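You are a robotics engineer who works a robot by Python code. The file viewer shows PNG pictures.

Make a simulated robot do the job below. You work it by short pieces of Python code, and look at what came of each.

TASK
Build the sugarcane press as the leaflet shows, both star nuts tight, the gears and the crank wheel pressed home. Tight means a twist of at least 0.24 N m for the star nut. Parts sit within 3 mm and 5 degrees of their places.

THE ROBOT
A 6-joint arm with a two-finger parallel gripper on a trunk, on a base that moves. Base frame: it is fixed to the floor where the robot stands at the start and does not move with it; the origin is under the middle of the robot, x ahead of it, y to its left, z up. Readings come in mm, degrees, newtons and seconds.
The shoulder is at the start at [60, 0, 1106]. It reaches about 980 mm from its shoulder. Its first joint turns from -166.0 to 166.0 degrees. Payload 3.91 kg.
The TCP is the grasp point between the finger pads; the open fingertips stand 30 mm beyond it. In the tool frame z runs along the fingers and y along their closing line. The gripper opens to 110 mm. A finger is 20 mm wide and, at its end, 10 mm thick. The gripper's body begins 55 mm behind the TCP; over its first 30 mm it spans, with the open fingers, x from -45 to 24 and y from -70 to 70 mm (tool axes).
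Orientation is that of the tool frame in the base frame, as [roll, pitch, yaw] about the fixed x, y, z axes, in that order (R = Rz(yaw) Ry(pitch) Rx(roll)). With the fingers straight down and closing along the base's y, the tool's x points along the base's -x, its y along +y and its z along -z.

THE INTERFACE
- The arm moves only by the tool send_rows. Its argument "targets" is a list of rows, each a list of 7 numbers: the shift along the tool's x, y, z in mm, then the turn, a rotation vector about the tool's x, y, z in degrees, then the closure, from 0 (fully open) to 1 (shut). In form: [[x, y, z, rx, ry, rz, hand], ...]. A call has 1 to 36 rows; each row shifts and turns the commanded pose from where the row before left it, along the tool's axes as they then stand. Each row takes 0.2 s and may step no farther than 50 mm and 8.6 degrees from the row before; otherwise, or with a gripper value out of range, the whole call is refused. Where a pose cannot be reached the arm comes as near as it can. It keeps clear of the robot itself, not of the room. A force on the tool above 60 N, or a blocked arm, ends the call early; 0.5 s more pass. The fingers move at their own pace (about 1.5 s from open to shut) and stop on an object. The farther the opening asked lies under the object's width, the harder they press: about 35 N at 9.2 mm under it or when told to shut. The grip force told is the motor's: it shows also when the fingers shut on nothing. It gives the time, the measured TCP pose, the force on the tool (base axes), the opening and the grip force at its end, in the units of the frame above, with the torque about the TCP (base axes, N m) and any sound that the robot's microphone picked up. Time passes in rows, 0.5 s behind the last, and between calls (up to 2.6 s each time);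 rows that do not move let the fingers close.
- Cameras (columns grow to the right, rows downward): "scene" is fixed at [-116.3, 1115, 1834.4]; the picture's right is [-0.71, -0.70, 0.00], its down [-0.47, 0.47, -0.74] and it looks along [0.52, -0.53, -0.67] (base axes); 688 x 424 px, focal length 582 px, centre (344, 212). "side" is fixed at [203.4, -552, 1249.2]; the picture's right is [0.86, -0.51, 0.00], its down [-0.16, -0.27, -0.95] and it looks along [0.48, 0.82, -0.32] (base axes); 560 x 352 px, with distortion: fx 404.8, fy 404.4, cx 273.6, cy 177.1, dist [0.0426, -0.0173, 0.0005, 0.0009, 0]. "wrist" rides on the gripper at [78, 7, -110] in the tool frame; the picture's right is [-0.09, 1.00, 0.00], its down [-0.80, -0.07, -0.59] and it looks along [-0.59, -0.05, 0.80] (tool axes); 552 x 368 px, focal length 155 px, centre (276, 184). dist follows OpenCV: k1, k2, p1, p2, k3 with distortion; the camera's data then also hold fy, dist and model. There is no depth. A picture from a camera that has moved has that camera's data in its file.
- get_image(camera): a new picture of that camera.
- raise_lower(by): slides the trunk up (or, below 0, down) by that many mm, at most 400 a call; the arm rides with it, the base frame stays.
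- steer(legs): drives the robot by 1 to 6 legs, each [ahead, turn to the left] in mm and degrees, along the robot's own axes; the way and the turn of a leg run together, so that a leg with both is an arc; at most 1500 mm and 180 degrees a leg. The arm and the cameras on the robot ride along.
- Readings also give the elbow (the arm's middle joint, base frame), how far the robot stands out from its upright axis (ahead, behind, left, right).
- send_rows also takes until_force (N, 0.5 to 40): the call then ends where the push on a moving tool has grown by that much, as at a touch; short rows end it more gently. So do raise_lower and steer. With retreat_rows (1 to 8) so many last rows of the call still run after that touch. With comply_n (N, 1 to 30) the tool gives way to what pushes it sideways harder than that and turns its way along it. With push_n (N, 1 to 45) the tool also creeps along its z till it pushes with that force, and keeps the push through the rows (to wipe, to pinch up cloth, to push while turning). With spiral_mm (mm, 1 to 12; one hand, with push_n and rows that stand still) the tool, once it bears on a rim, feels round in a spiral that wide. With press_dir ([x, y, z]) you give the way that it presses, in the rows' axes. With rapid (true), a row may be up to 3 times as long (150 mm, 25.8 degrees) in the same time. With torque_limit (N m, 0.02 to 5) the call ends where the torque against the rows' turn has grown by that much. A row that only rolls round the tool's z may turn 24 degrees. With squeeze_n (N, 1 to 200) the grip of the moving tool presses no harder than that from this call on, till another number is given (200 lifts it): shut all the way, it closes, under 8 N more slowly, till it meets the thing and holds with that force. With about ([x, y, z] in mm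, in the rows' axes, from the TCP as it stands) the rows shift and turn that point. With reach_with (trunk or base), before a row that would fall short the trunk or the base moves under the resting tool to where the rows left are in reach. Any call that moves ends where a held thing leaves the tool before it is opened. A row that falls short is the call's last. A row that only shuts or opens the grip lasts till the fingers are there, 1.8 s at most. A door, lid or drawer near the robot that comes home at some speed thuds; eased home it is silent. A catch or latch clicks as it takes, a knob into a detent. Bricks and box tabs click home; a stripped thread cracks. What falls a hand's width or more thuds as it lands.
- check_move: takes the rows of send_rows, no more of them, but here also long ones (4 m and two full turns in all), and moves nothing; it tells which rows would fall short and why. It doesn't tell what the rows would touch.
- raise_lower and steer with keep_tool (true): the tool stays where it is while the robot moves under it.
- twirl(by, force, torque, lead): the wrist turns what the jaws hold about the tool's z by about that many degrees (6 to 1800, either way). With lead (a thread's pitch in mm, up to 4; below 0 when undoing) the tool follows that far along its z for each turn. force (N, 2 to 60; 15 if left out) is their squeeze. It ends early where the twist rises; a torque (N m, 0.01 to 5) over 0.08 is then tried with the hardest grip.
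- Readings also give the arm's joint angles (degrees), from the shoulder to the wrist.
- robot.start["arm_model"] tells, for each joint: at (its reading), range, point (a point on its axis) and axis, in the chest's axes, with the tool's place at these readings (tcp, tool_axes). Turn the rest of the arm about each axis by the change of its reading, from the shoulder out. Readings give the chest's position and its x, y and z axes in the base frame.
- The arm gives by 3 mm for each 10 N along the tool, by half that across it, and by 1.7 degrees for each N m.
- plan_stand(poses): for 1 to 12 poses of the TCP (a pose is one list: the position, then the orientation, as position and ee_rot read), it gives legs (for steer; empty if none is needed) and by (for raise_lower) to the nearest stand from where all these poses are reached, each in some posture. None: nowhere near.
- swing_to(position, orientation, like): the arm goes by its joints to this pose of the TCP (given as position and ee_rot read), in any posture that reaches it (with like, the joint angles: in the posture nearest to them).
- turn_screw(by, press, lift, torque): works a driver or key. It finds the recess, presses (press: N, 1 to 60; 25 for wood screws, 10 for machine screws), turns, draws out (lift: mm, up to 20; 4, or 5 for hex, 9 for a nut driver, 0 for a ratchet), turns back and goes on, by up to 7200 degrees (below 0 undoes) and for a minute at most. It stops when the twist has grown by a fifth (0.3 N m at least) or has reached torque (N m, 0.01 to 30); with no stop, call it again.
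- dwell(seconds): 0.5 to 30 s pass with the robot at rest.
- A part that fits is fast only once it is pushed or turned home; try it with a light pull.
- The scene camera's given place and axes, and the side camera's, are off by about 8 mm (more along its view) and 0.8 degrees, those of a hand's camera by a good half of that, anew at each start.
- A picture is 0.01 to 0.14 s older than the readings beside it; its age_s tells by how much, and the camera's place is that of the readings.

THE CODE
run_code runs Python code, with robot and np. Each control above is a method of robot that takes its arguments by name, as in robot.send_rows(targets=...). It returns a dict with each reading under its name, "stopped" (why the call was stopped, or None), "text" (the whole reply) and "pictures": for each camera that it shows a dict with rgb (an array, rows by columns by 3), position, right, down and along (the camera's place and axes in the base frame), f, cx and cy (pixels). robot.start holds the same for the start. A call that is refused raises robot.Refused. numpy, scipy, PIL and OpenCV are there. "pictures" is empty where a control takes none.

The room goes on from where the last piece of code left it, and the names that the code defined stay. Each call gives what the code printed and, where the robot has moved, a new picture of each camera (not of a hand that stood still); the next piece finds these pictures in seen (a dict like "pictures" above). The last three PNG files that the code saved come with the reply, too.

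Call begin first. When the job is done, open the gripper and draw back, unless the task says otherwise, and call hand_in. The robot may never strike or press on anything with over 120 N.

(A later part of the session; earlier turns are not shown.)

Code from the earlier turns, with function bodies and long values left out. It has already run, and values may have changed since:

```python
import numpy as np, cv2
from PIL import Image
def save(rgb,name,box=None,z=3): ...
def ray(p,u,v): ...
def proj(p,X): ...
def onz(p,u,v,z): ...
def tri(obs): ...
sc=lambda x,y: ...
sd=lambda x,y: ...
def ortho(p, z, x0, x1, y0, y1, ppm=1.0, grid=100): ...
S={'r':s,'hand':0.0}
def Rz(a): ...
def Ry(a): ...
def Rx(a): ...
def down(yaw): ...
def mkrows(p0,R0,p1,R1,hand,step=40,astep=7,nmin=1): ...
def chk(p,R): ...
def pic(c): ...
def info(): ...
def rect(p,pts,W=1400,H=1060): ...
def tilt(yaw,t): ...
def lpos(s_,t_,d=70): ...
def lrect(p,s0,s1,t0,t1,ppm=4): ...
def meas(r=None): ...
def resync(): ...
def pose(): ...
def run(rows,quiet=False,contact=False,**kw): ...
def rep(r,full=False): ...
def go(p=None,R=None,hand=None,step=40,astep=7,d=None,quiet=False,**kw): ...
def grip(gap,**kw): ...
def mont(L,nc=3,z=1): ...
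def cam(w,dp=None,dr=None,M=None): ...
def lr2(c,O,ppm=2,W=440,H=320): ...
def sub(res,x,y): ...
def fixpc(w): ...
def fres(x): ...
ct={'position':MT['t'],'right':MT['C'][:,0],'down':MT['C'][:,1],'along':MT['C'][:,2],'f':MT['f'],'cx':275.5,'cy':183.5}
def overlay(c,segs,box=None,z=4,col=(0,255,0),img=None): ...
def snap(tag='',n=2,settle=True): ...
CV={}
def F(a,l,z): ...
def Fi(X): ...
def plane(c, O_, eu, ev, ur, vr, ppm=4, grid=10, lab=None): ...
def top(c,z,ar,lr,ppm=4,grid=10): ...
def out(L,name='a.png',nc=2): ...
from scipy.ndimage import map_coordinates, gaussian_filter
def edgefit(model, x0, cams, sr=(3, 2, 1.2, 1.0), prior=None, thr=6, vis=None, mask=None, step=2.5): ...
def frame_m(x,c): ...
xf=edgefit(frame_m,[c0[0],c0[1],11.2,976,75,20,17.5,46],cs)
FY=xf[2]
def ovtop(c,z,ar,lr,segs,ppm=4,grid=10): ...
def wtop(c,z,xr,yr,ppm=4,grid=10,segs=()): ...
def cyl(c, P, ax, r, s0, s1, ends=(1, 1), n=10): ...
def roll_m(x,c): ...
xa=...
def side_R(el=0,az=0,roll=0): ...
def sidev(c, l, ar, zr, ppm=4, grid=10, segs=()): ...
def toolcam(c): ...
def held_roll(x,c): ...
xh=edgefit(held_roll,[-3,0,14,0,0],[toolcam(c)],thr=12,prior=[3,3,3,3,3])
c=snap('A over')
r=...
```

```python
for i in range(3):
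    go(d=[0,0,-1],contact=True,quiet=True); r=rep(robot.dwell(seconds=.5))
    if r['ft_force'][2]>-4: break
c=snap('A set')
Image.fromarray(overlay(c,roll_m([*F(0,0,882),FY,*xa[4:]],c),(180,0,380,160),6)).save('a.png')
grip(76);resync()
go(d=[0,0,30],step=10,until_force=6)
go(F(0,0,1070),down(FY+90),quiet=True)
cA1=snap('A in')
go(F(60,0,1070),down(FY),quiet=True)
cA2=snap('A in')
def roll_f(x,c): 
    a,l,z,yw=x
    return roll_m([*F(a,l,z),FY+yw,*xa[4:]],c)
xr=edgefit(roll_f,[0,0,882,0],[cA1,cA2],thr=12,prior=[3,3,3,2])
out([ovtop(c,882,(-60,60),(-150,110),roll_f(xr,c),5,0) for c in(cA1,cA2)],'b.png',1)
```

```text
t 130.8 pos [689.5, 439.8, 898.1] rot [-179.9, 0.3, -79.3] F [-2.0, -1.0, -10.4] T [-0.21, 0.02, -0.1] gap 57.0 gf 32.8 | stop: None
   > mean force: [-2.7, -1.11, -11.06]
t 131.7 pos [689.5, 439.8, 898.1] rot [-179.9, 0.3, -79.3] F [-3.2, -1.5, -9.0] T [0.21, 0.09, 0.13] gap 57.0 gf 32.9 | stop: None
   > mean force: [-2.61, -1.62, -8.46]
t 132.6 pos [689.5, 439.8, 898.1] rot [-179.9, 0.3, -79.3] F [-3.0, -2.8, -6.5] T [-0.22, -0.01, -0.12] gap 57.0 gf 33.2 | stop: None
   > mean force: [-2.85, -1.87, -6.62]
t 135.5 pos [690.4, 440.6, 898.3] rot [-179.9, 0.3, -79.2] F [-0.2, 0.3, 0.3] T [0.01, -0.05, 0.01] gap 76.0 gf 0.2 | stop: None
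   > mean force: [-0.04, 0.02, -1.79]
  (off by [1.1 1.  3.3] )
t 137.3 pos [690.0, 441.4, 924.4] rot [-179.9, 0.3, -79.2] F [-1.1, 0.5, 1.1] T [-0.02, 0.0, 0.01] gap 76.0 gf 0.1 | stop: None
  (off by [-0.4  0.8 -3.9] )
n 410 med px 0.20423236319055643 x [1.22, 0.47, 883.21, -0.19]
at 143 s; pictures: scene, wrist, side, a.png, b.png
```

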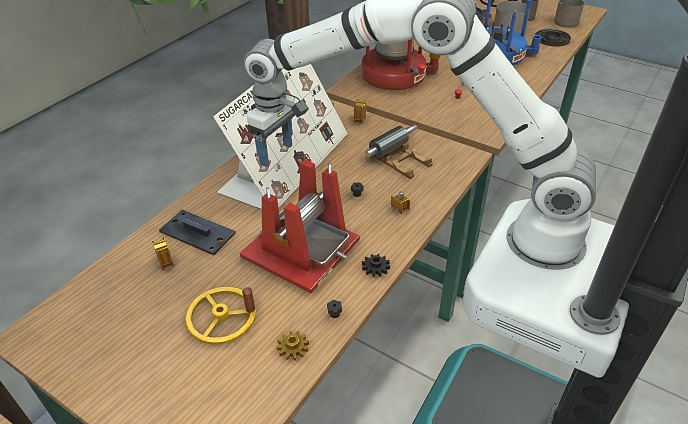

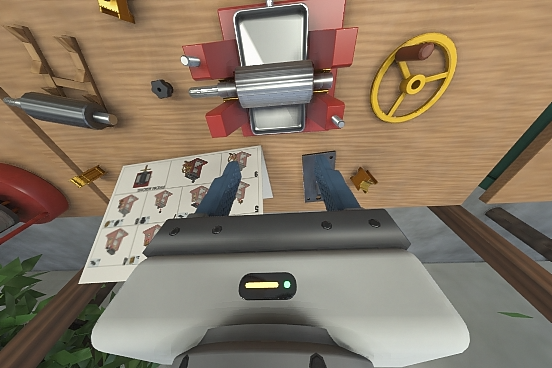

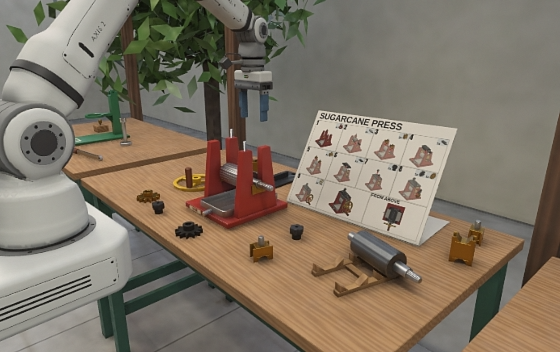

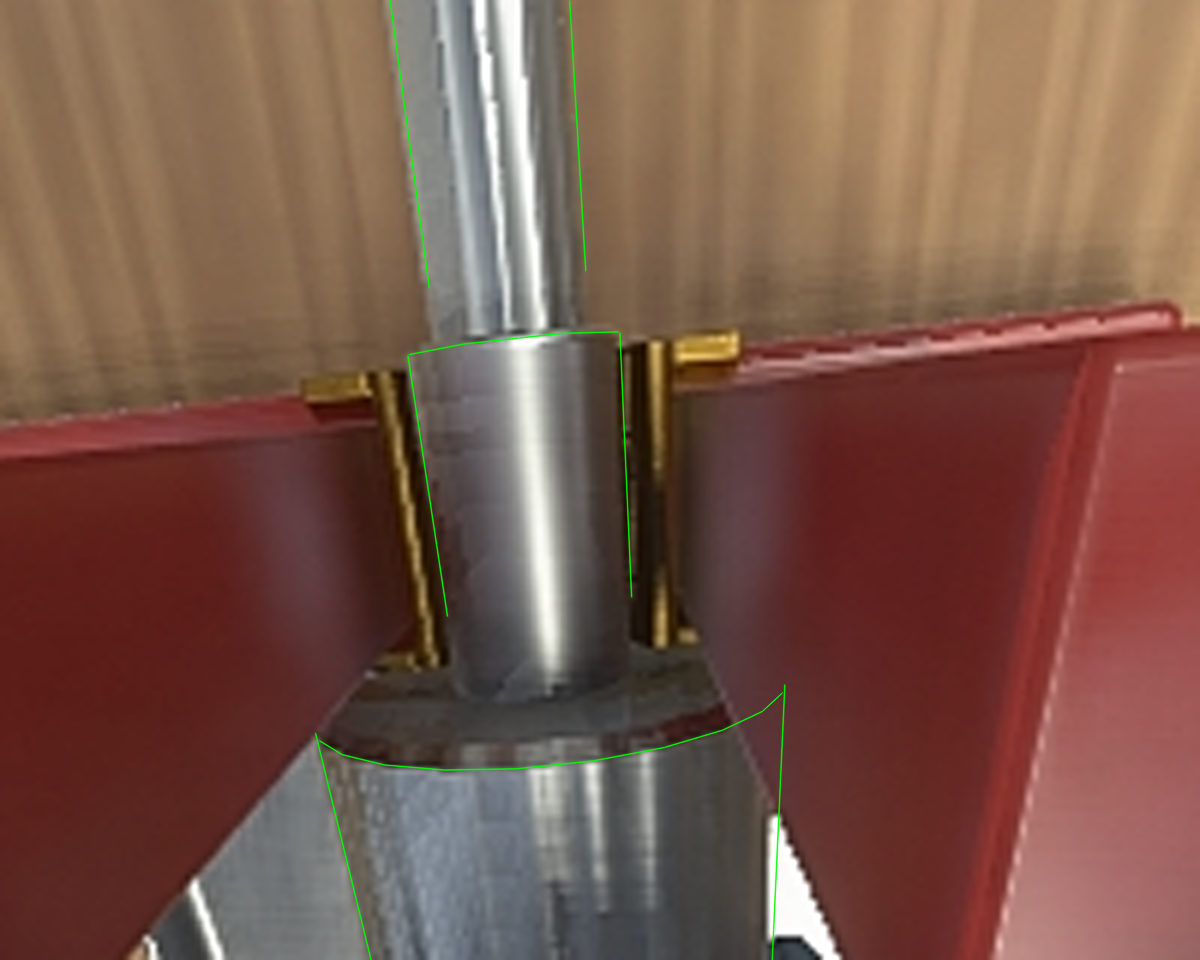

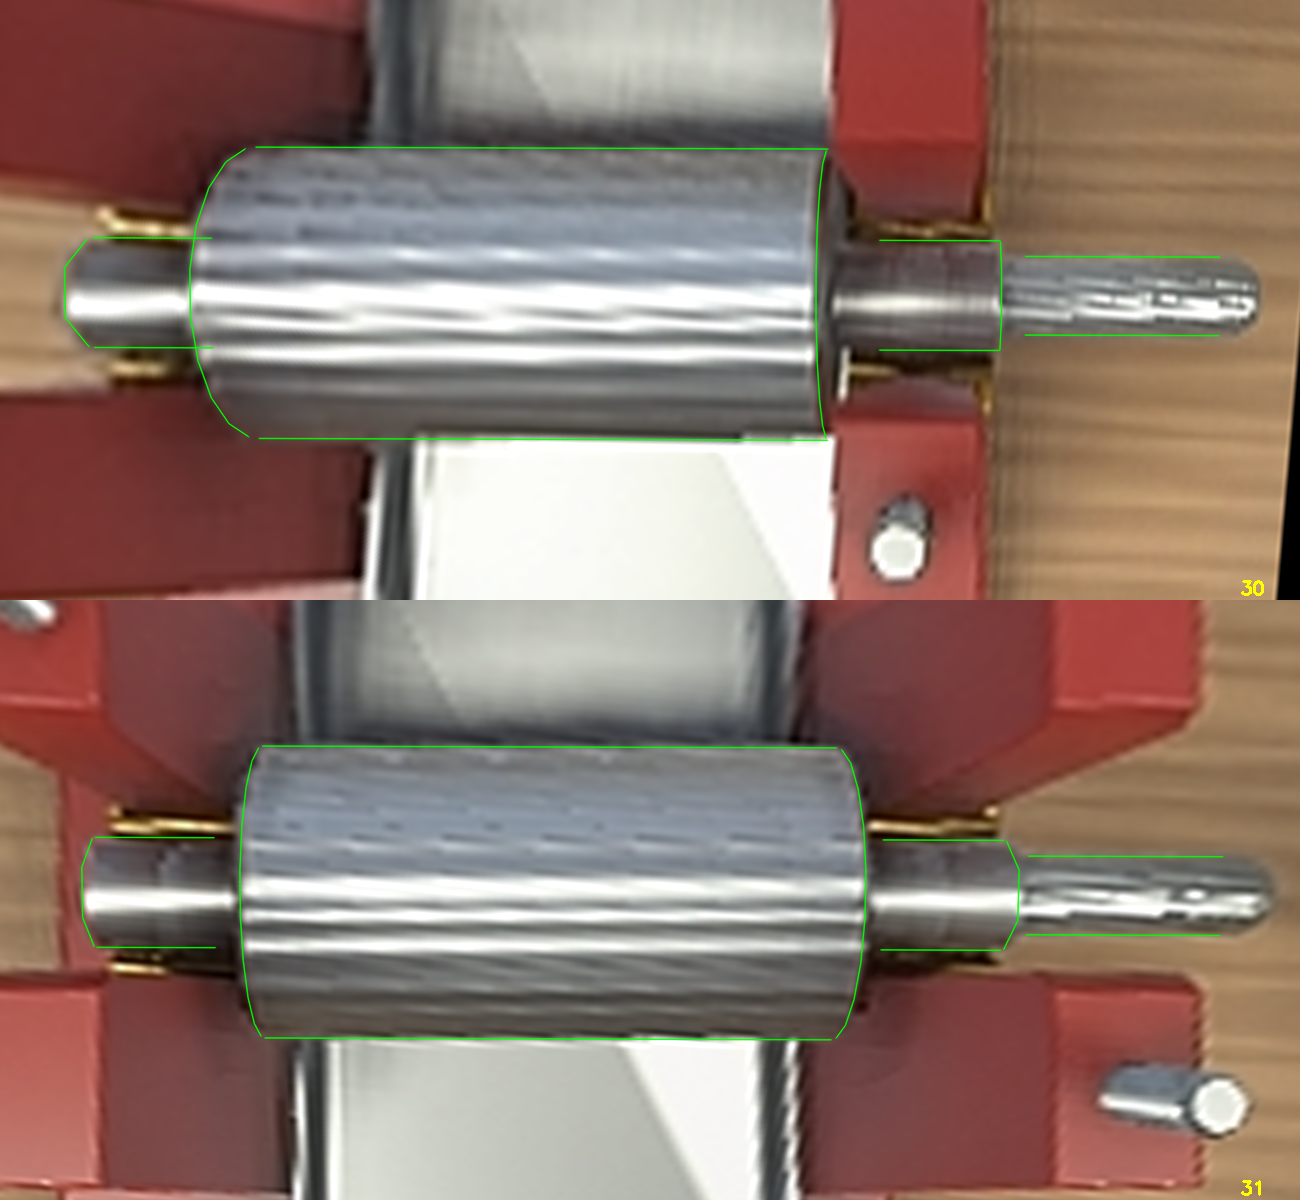

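```python
def ncc_z(ca,cb,xr,yr,zs):
    o=[]
    for z in zs:
        a,b=[cv2.cvtColor(plane(c,[0,0,z],[0,1,0],[1,0,0],yr,xr,1,0,''),cv2.COLOR_RGB2GRAY).astype(float) for c in(ca,cb)]
        a=a-gaussian_filter(a,6);b=b-gaussian_filter(b,6)
        o.append((a*b).sum()/np.sqrt((a*a).sum()*(b*b).sum()))
    return zs[int(np.argmax(o))],round(max(o),2)
zs=np.arange(775,790,.5)
print(ncc_z(CV[20],CV[22],(780,880),(-180,-135),zs),ncc_z(CV[10],CV[13],(780,850),(120,260),zs),ncc_z(CV[10],CV[12],(750,850),(110,190),zs))
out([top(CV[12],782,(-300,350),(-700,500),1.3,50),top(CV[11],782,(-300,350),(-700,500),1.3,50)],'a.png',1)
print(Fi([135.5,172,0]))
```

```text
(np.float64(780.0), np.float64(0.86)) (np.float64(778.5), np.float64(0.95)) (np.float64(782.5), np.float64(0.62))
[-594.15778032 -162.50487622    0.        ]
at 143 s; pictures: a.png
```

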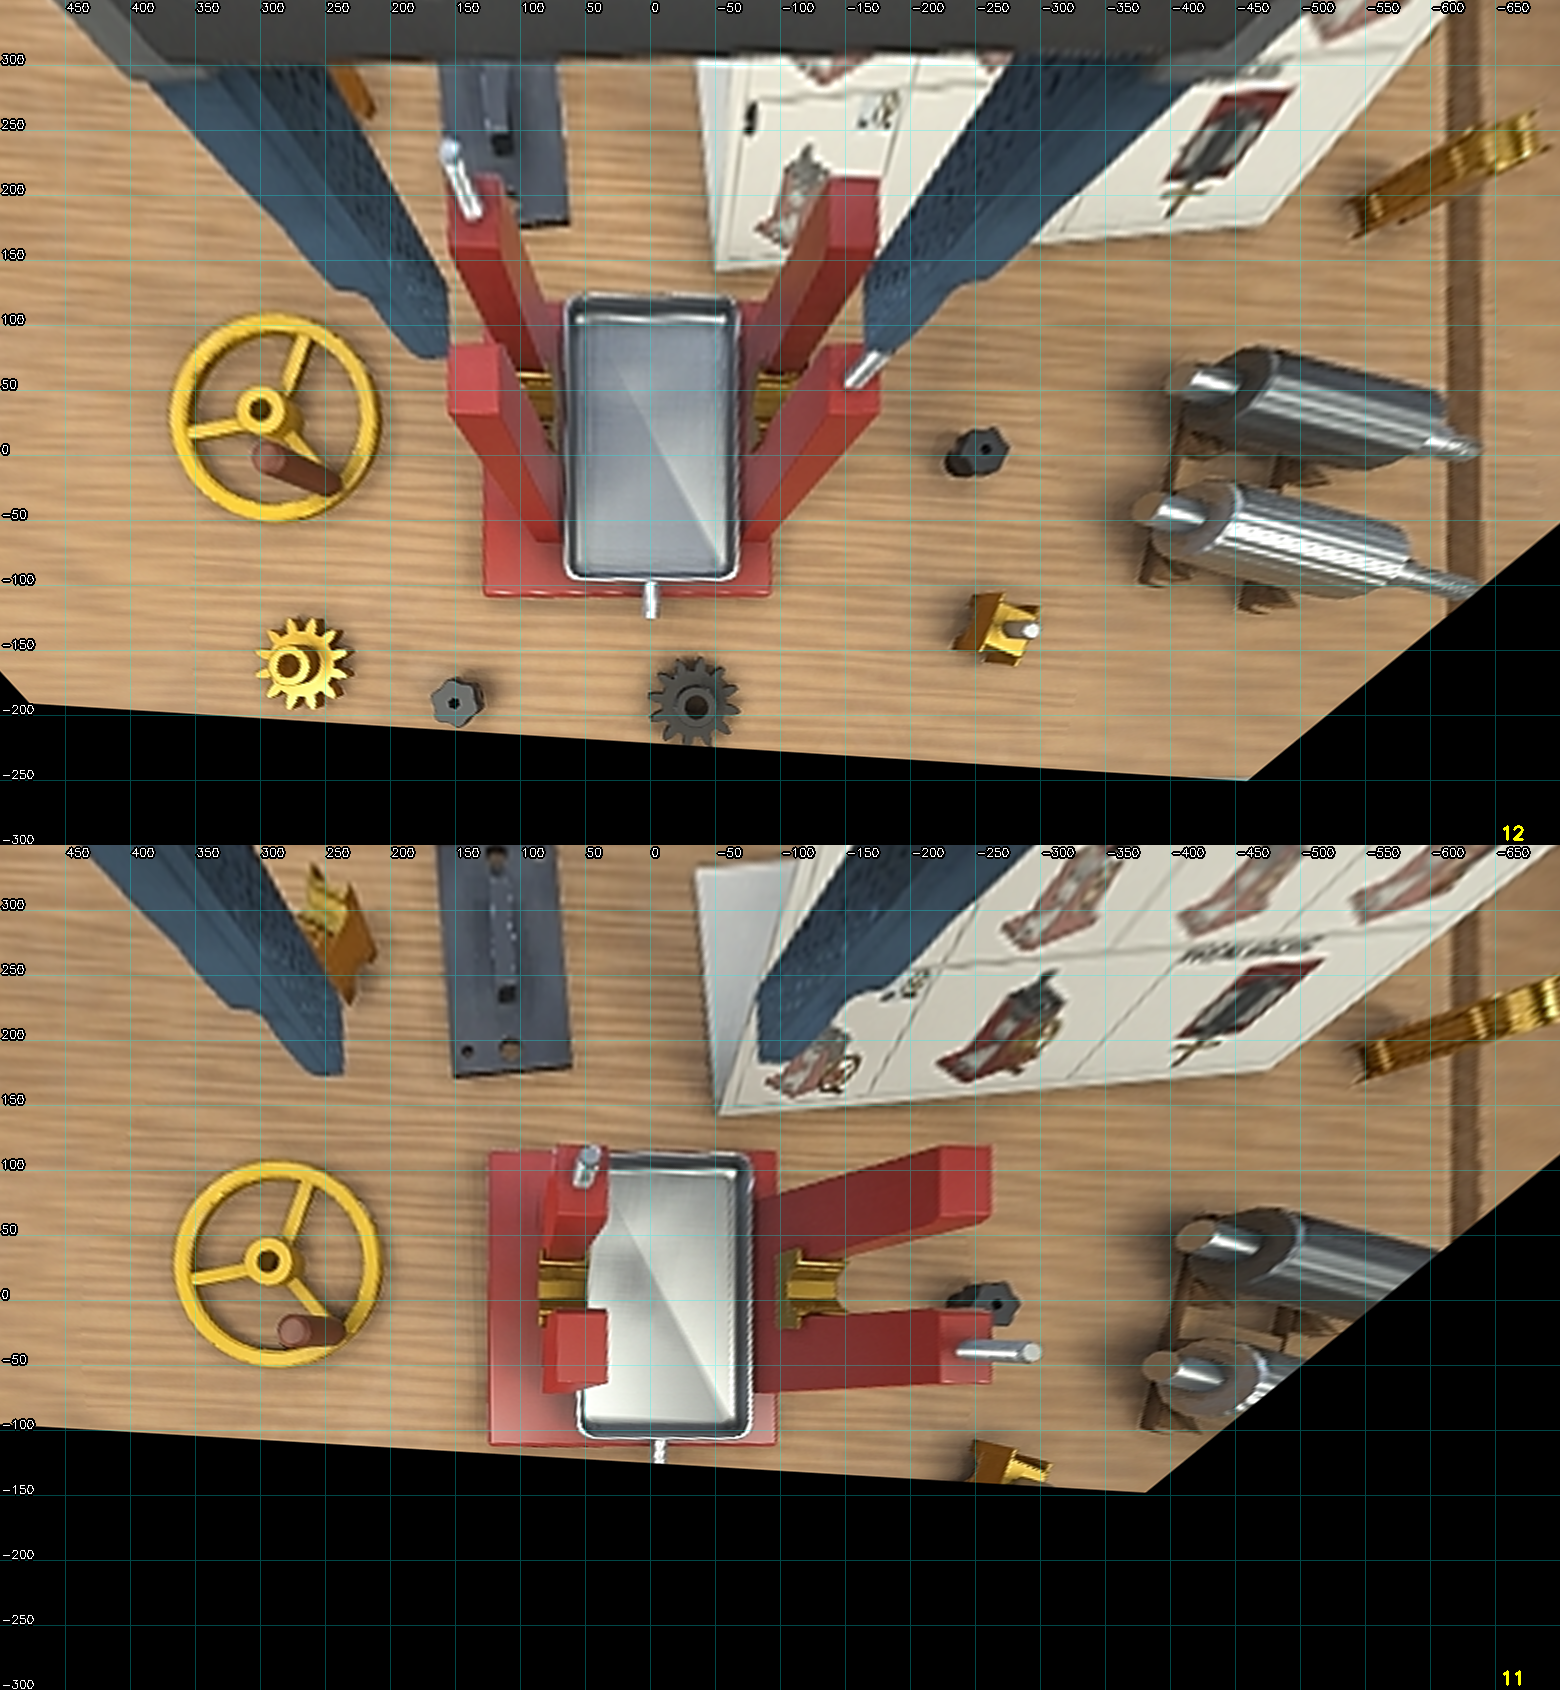

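```python
def base():
    r=S['r'];c=np.array(r['chest position']);ax=np.array(r['chest axes'])[0]
    q=Fi([c[0],c[1],0]);return q[0],q[1],np.degrees(np.arctan2(ax[1],ax[0]))-FY
def stand(a1,l1,aturn=-615):
    a,l,h=base()
    go(F(a+430,l,1180),down(FY),quiet=True)
    if a>aturn+10: rep(robot.steer(legs=[[aturn-a,0]]))
    a,l,h=base()
    dl=l1-l;da=aturn-a
    th=np.degrees(np.arctan2(dl,da));d=np.hypot(dl,da)
    if abs(th)>100: th-=180*np.sign(th);d=-d
    r=rep(robot.steer(legs=[[0,th-h],[d,0],[0,-th]]))
    if r['stopped']: resync();return
    a,l,h=base();print(base())
    if abs(h)>2: rep(robot.steer(legs=[[0,-h]]))
    a,l,h=base()
    rep(robot.steer(legs=[[a1-a,0]]));rep(robot.dwell(seconds=.5));resync();print(base())
print(base())
stand(-540,130)
```

```text
(np.float64(-593.8631391022284), np.float64(-162.56132575961942), np.float64(2.3275424181656685))
t 145.8 pos [535.7, 248.2, 1176.5] rot [-179.8, 0.1, -169.3] F [0.5, 0.0, 0.9] T [-0.01, 0.01, 0.03] gap 76.0 gf 0.1 | stop: None
t 156.5 pos [476.2, 542.7, 1176.4] rot [-179.9, 0.3, -170.4] F [-0.1, 0.3, -0.2] T [-0.01, 0.04, 0.01] gap 76.0 gf 0.1 | stop: None
(np.float64(-617.6271442002425), np.float64(146.53143064483208), np.float64(1.1710015548878303))
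t 158.1 pos [553.7, 553.7, 1175.8] rot [-179.9, 0.4, -171.0] F [-0.3, -0.3, -0.1] T [0.01, -0.02, -0.02] gap 76.0 gf 0.0 | stop: None
t 158.6 pos [554.1, 553.8, 1175.6] rot [-179.9, 0.4, -171.0] F [0.4, -1.0, 0.2] T [0.0, -0.01, 0.04] gap 76.0 gf 0.2 | stop: None
   > mean force: [0.22, 0.1, 0.12]
(np.float64(-540.1539620649203), np.float64(145.94317064517386), np.float64(0.7204036544000125))
at 159 s; pictures: scene, wrist, side
```

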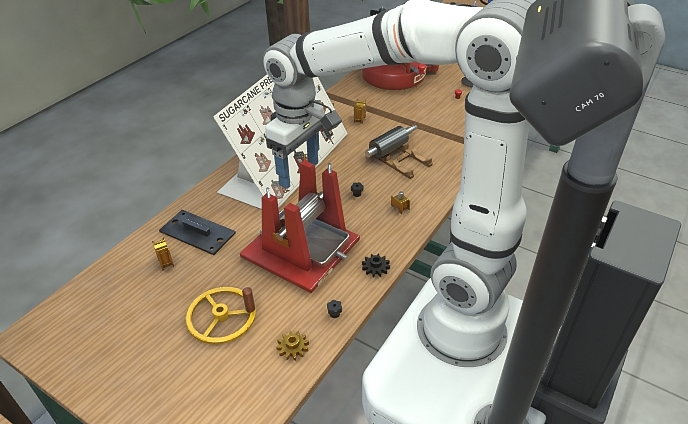

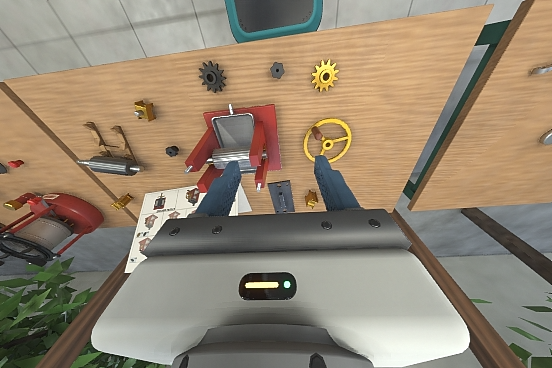

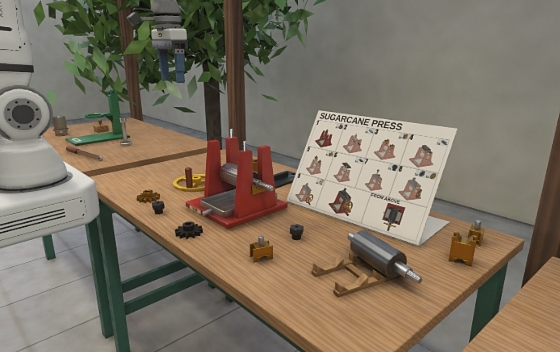

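```python
info()
go(F(150,230,1060),down(FY),hand=0,quiet=True)
L=[]
for a,l,z,R in [(220,235,920,down(FY)),(310,225,900,tilt(FY,25)),(250,260,905,tilt(FY+60,15)),(260,190,905,tilt(FY-60,15)),(270,130,900,tilt(FY,20))]:
    r=go(F(a,l,z),R)
    if r['stopped']: break
    L.append(snap('B2'))
print([c['i'] for c in L]);info()
Image.fromarray(mont([c['rgb'][:240] for c in L],2,1.5)).save('a.png')
out([top(c,840,(220,330),(180,290),5) for c in L],'b.png',3)
```

```text
{'joint angles': [2.7, -3.0, 0.0, 118.5, 0.0, 64.1, -0.3], 'elbow': [208.4, 497.7, 1504.6], 'trunk travel left (down, up)': [-531.0, 79.0], 'robot x, y, heading': [132.1, 483.3, 11.7], 'chest position': [130.5, 485.1, 1105.6], 'stands out': [473.0, 260.0, 263.0, 263.0]}
t 162.0 pos [860.0, 715.5, 920.4] rot [179.7, -0.1, -168.8] F [0.6, 0.6, 1.0] T [-0.01, 0.01, 0.01] gap 109.8 gf 0.1 | stop: None
t 163.8 pos [949.7, 723.7, 900.0] rot [-179.9, 25.2, -169.3] F [0.7, -0.2, -0.1] T [0.03, 0.0, 0.0] gap 109.8 gf 0.1 | stop: None
t 166.6 pos [886.3, 745.7, 904.8] rot [-179.9, 14.9, -109.2] F [0.3, -0.2, -0.2] T [0.0, -0.01, -0.01] gap 109.8 gf 0.0 | stop: None
t 171.2 pos [908.6, 678.5, 905.4] rot [179.9, 14.9, 130.9] F [0.5, -0.2, -0.2] T [0.0, 0.01, 0.02] gap 109.8 gf 0.2 | stop: None
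t 174.0 pos [928.3, 621.4, 900.5] rot [-179.8, 20.0, -169.4] F [-0.3, -0.2, -1.1] T [0.02, -0.02, 0.01] gap 109.8 gf 0.0 | stop: None
[32, 33, 34, 35, 36]
{'joint angles': [2.0, 58.2, 0.0, 68.8, 0.3, 33.1, -1.2], 'elbow': [544.4, 557.0, 1285.2], 'trunk travel left (down, up)': [-531.0, 79.0], 'robot x, y, heading': [132.1, 483.3, 11.7], 'chest position': [131.1, 486.8, 1105.2], 'stands out': [831.0, 260.0, 263.0, 263.0]}
at 175 s; pictures: scene, wrist, side, a.png, b.png
```

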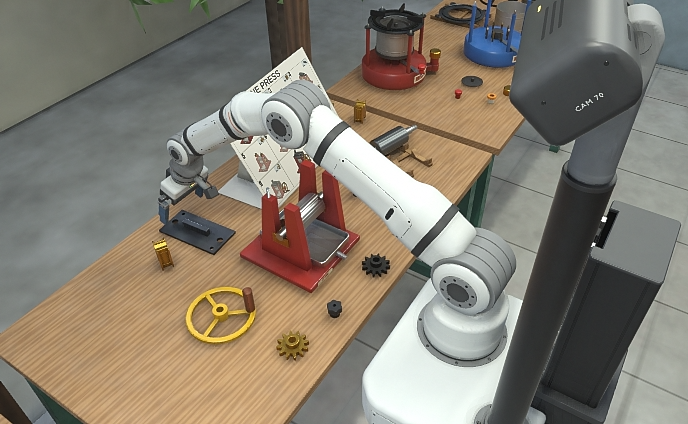

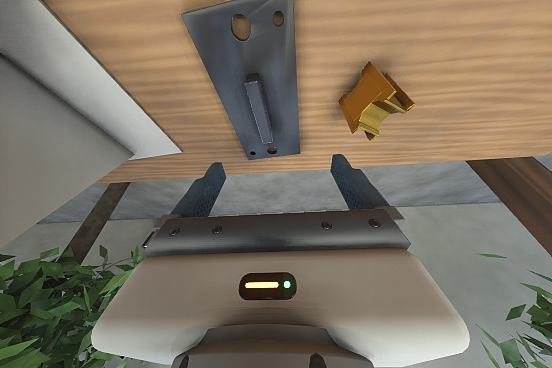

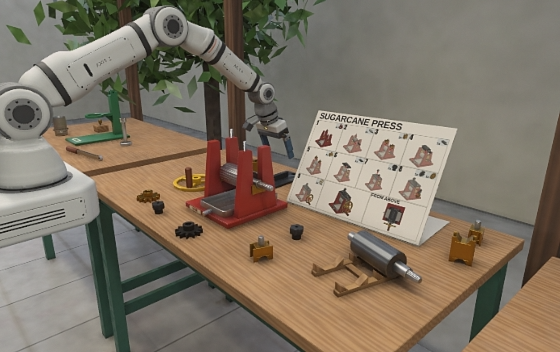

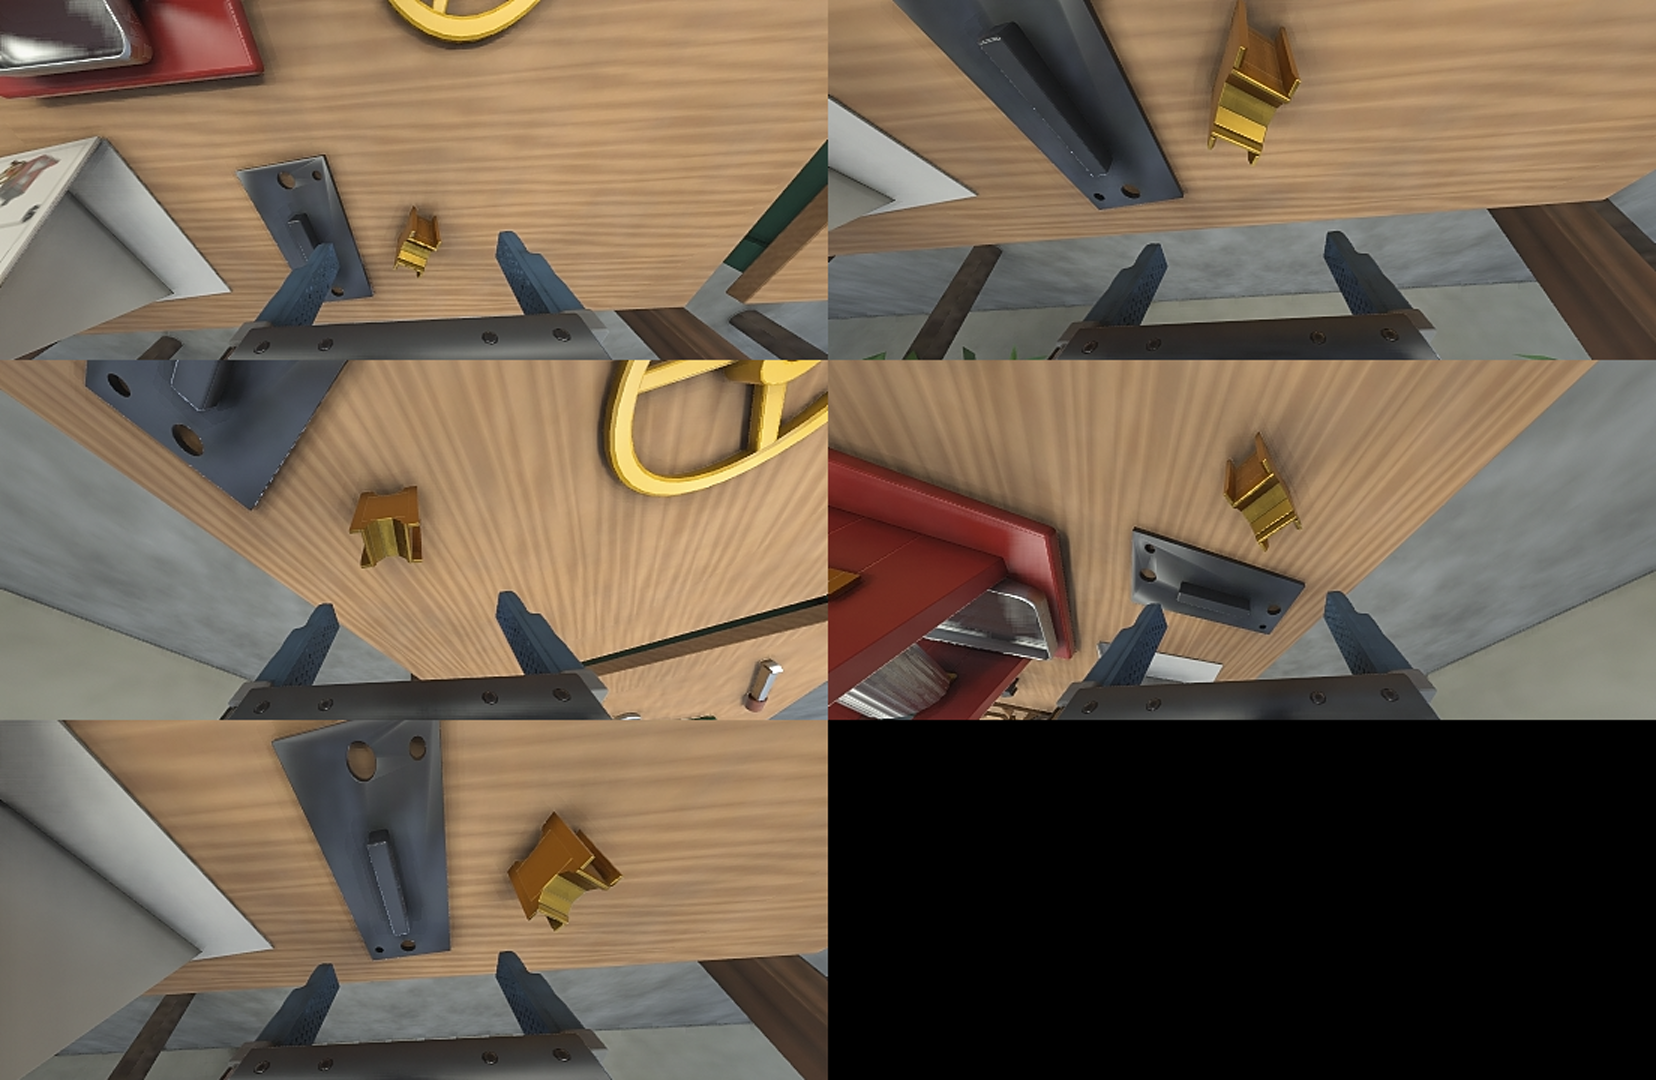

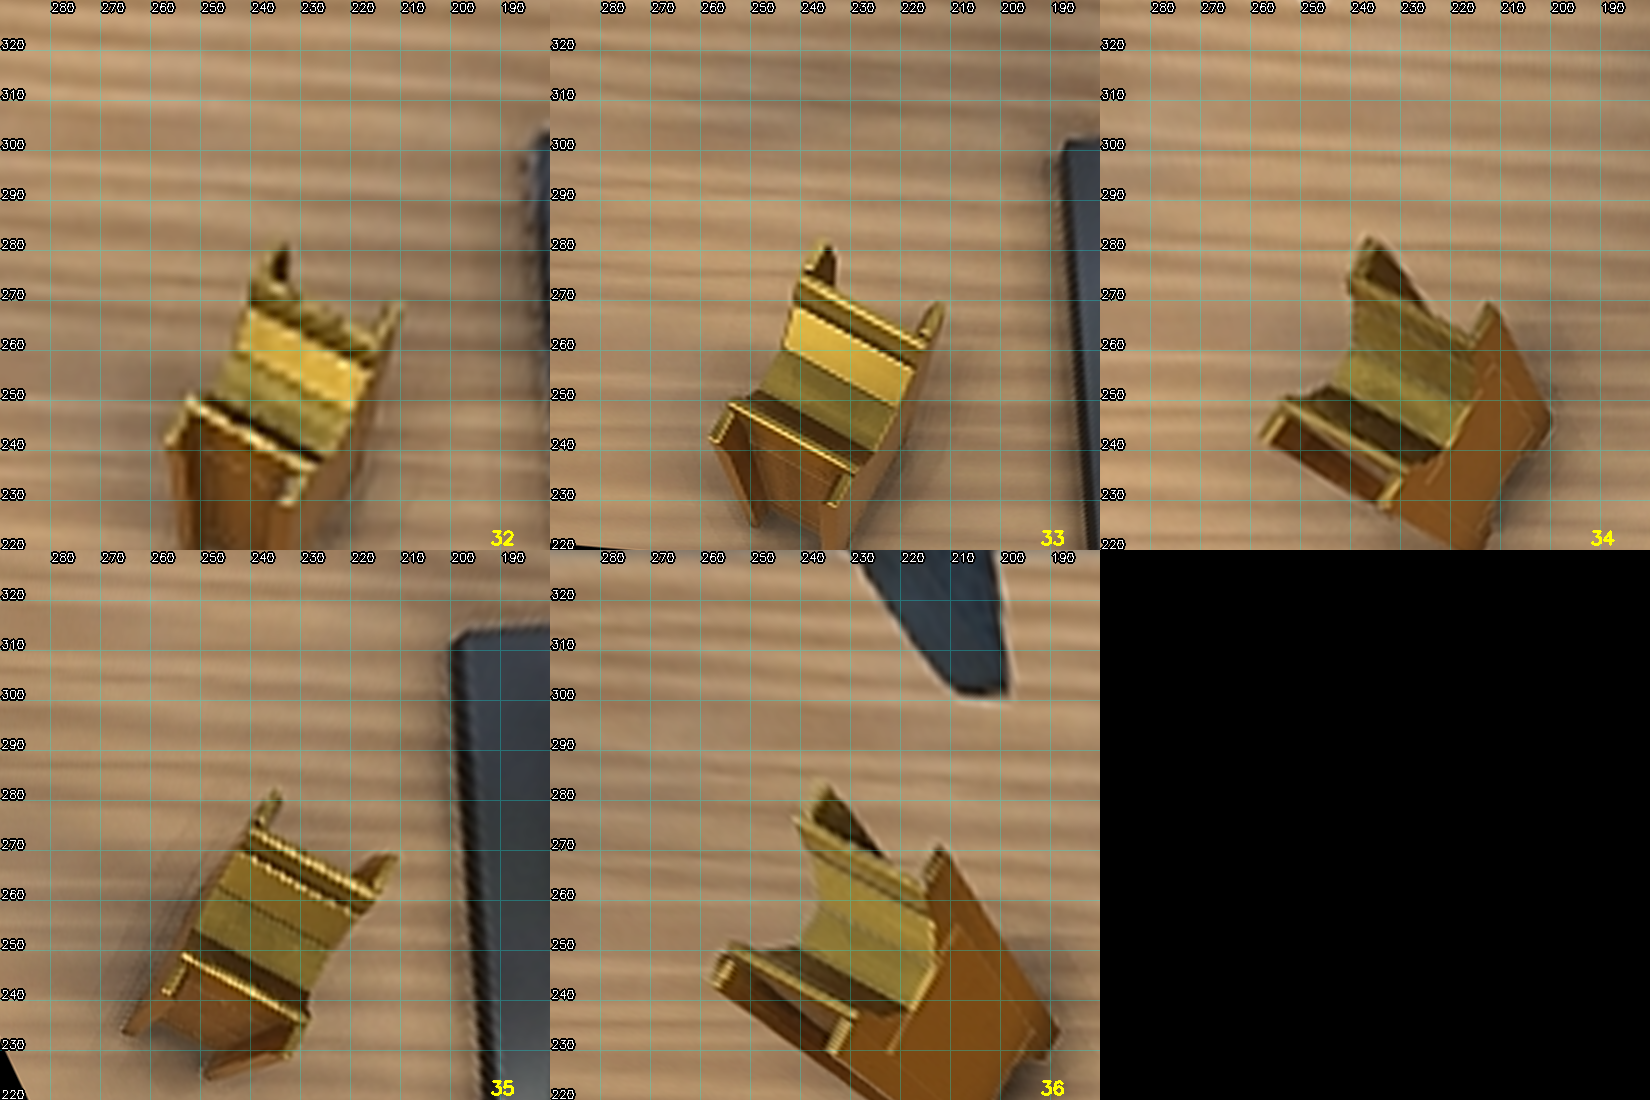

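```python
def blk_m(x,c):
    a,l,yw,zt,ha,hl=x;G=lambda u,v,z:F(a,l,0)+Rz(FY+yw)@np.array([u,v,z]);o=[]
    cl=Rz(FY+yw).T@(c['position']-F(a,l,0))
    for su in(1,-1):
        for sv in(1,-1):
            o.append([G(su*15,sv*hl,zt),G(su*ha,sv*hl,zt),G(su*ha,sv*(hl-2.5),zt)])
            vu,vv=su*cl[0]>ha+5,sv*cl[1]>hl+5
            if vu!=vv: o.append([G(su*ha,sv*hl,zt-2),G(su*ha,sv*hl,zt-(50 if zt>830 else 25))])
    return o
cs=[CV[i] for i in range(32,37)]
xk=edgefit(blk_m,[255.3,234.8,-29.7,840,23,14],cs,thr=8,prior=[2,2,3,2,1,1],sr=(2,1.2,1),step=1.5)
ims=[ovtop(c,840,(215,295),(195,275),blk_m(xk,c),6,0) for c in cs[1:]]
Rk=Rz(FY+xk[2])
ims+=[plane(CV[i],F(xk[0],xk[1],0)-Rk[:,1]*14,Rk[:,0],[0,0,1],(-40,40),(770,850),6,10) for i in(34,36)]
out(ims,'a.png',3)
```

```text
n 367 med px 0.2958623222527388 x [256.75, 234.86, -31.47, 837.34, 23.42, 13.81]
at 175 s; pictures: a.png
```

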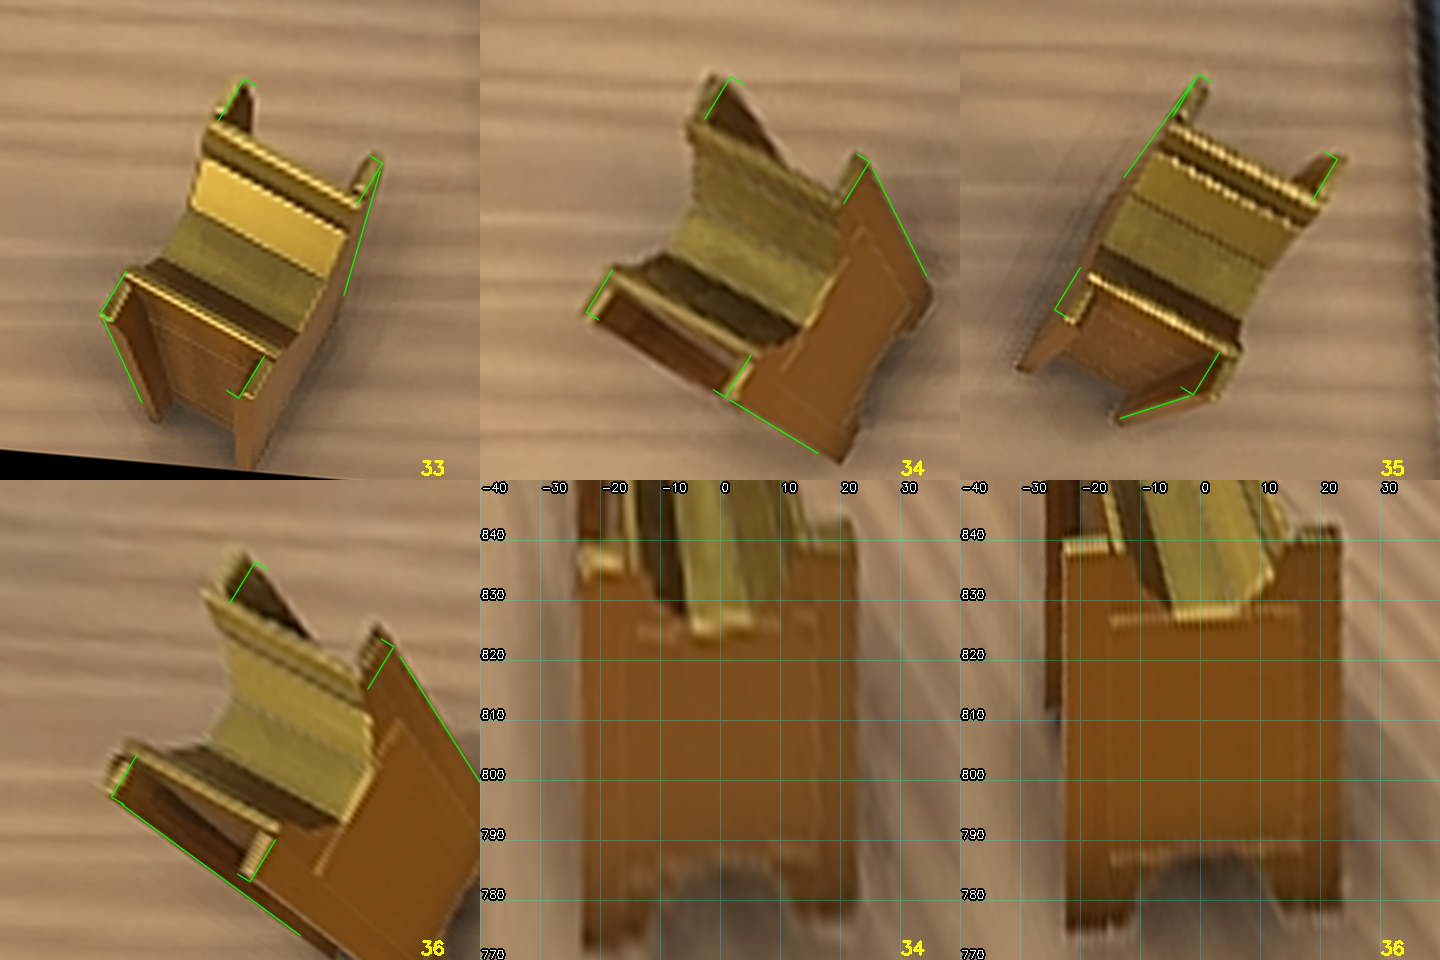

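```python
xk=edgefit(blk_m,[255.3,234.8,-29,840,23.3,14],cs,thr=8,prior=[2,2,3,.1,.3,.3],sr=(1,1),step=1.5)
Rg=tilt(FY-29,15);tip=F(255.4,234.8,817);g=tip-Rg[:,2]*30
go(g+[0,0,70],Rg,hand=1-50/110,quiet=True)
go(g+[0,0,35],Rg)
c=snap('preB2')
Image.fromarray(overlay(c,blk_m(xk,c),(200,60,350,210),7)).save('a.png')
print(Fi(c['tcp']),Fi(g))
```

```text
n 360 med px 0.274629140729082 x [255.18, 234.09, -27.98, 840.01, 23.19, 14.19]
t 176.8 pos [886.2, 725.4, 880.4] rot [180.0, 15.1, 162.0] F [0.4, -0.3, -0.3] T [0.0, -0.01, 0.02] gap 50.3 gf 0.2 | stop: None
[247.9657314  239.26003905 880.07957886] [248.60895288 238.56433889 845.97777479]
at 177 s; pictures: scene, wrist, side, a.png
```

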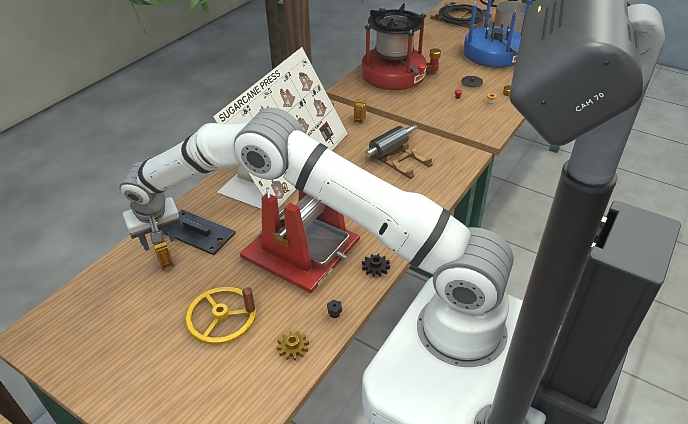

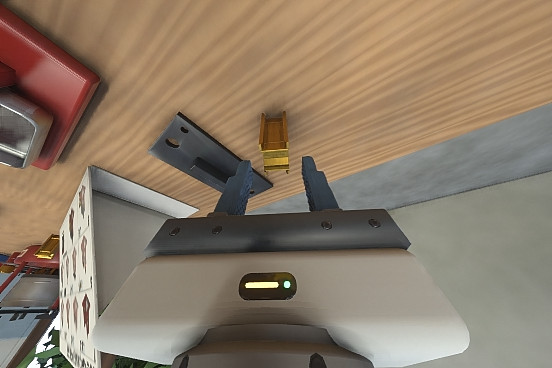

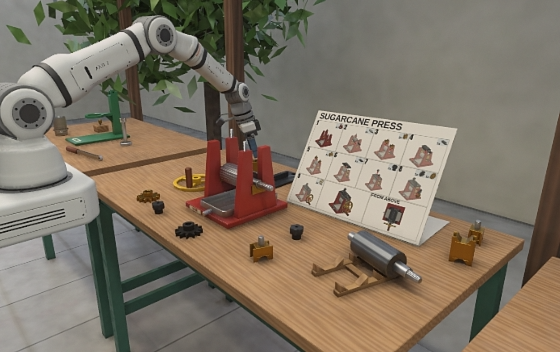

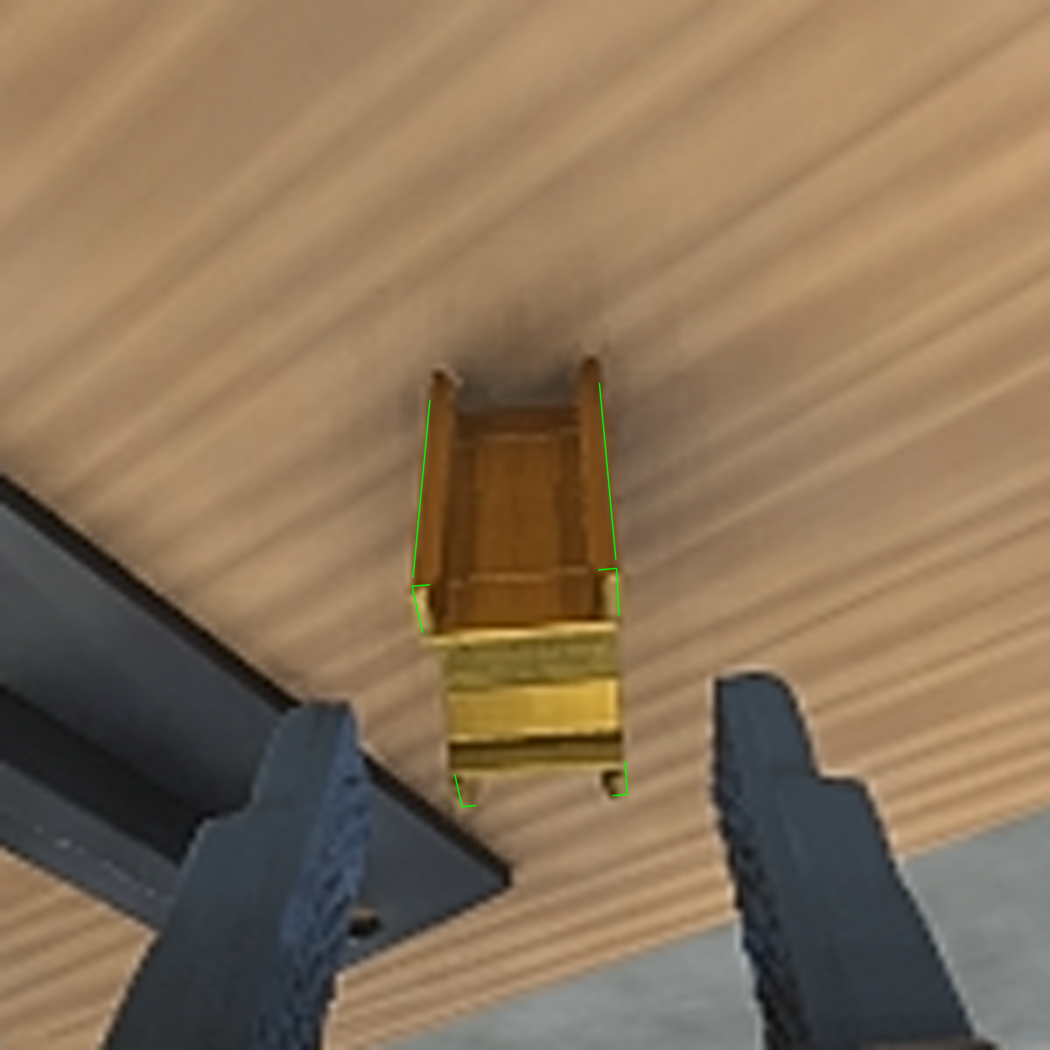

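```python
Rg=tilt(FY-28.5,15);tip=F(255.3,234.3,817);g=tip-Rg[:,2]*30
go(g,Rg,step=6,until_force=5)
grip(0)
c=snap('B2 gripped');gB=(c['tcp'].copy(),c['R'].copy())
go(d=[0,0,30],step=8);rep(robot.dwell(seconds=.6))
c2=snap('B2 held')
def carried(segs,g0,g1):
    return [(np.array(sg)-g0[0])@g0[1]@g1[1].T+g1[0] for sg in segs]
out([overlay(c,blk_m(xk,c),(215,90,335,220),7),overlay(c2,carried(blk_m(xk,c),gB,(c2['tcp'],c2['R'])),(215,90,335,220),7)])
```

```text
t 179.1 pos [888.7, 723.5, 846.3] rot [180.0, 15.0, 162.0] F [0.5, 0.0, 0.0] T [0.02, -0.02, -0.04] gap 50.3 gf 0.1 | stop: None
t 180.2 pos [888.7, 723.6, 846.3] rot [180.0, 15.0, 162.1] F [-0.4, -0.4, 0.9] T [0.03, -0.02, -0.02] gap 28.7 gf 34.7 | stop: None
   > mean force: [-0.15, -0.16, 0.56]
t 182.0 pos [886.3, 723.1, 875.4] rot [180.0, 14.9, 162.1] F [0.0, 0.0, -4.3] T [-0.02, 0.04, 0.02] gap 28.7 gf 34.9 | stop: None
t 182.6 pos [886.3, 723.0, 875.4] rot [180.0, 14.9, 162.1] F [-0.3, 0.5, -3.0] T [-0.01, 0.04, 0.02] gap 28.7 gf 34.8 | stop: None
   > mean force: [-0.07, 0.02, -3.89]
at 183 s; pictures: scene, wrist, side, a.png
```

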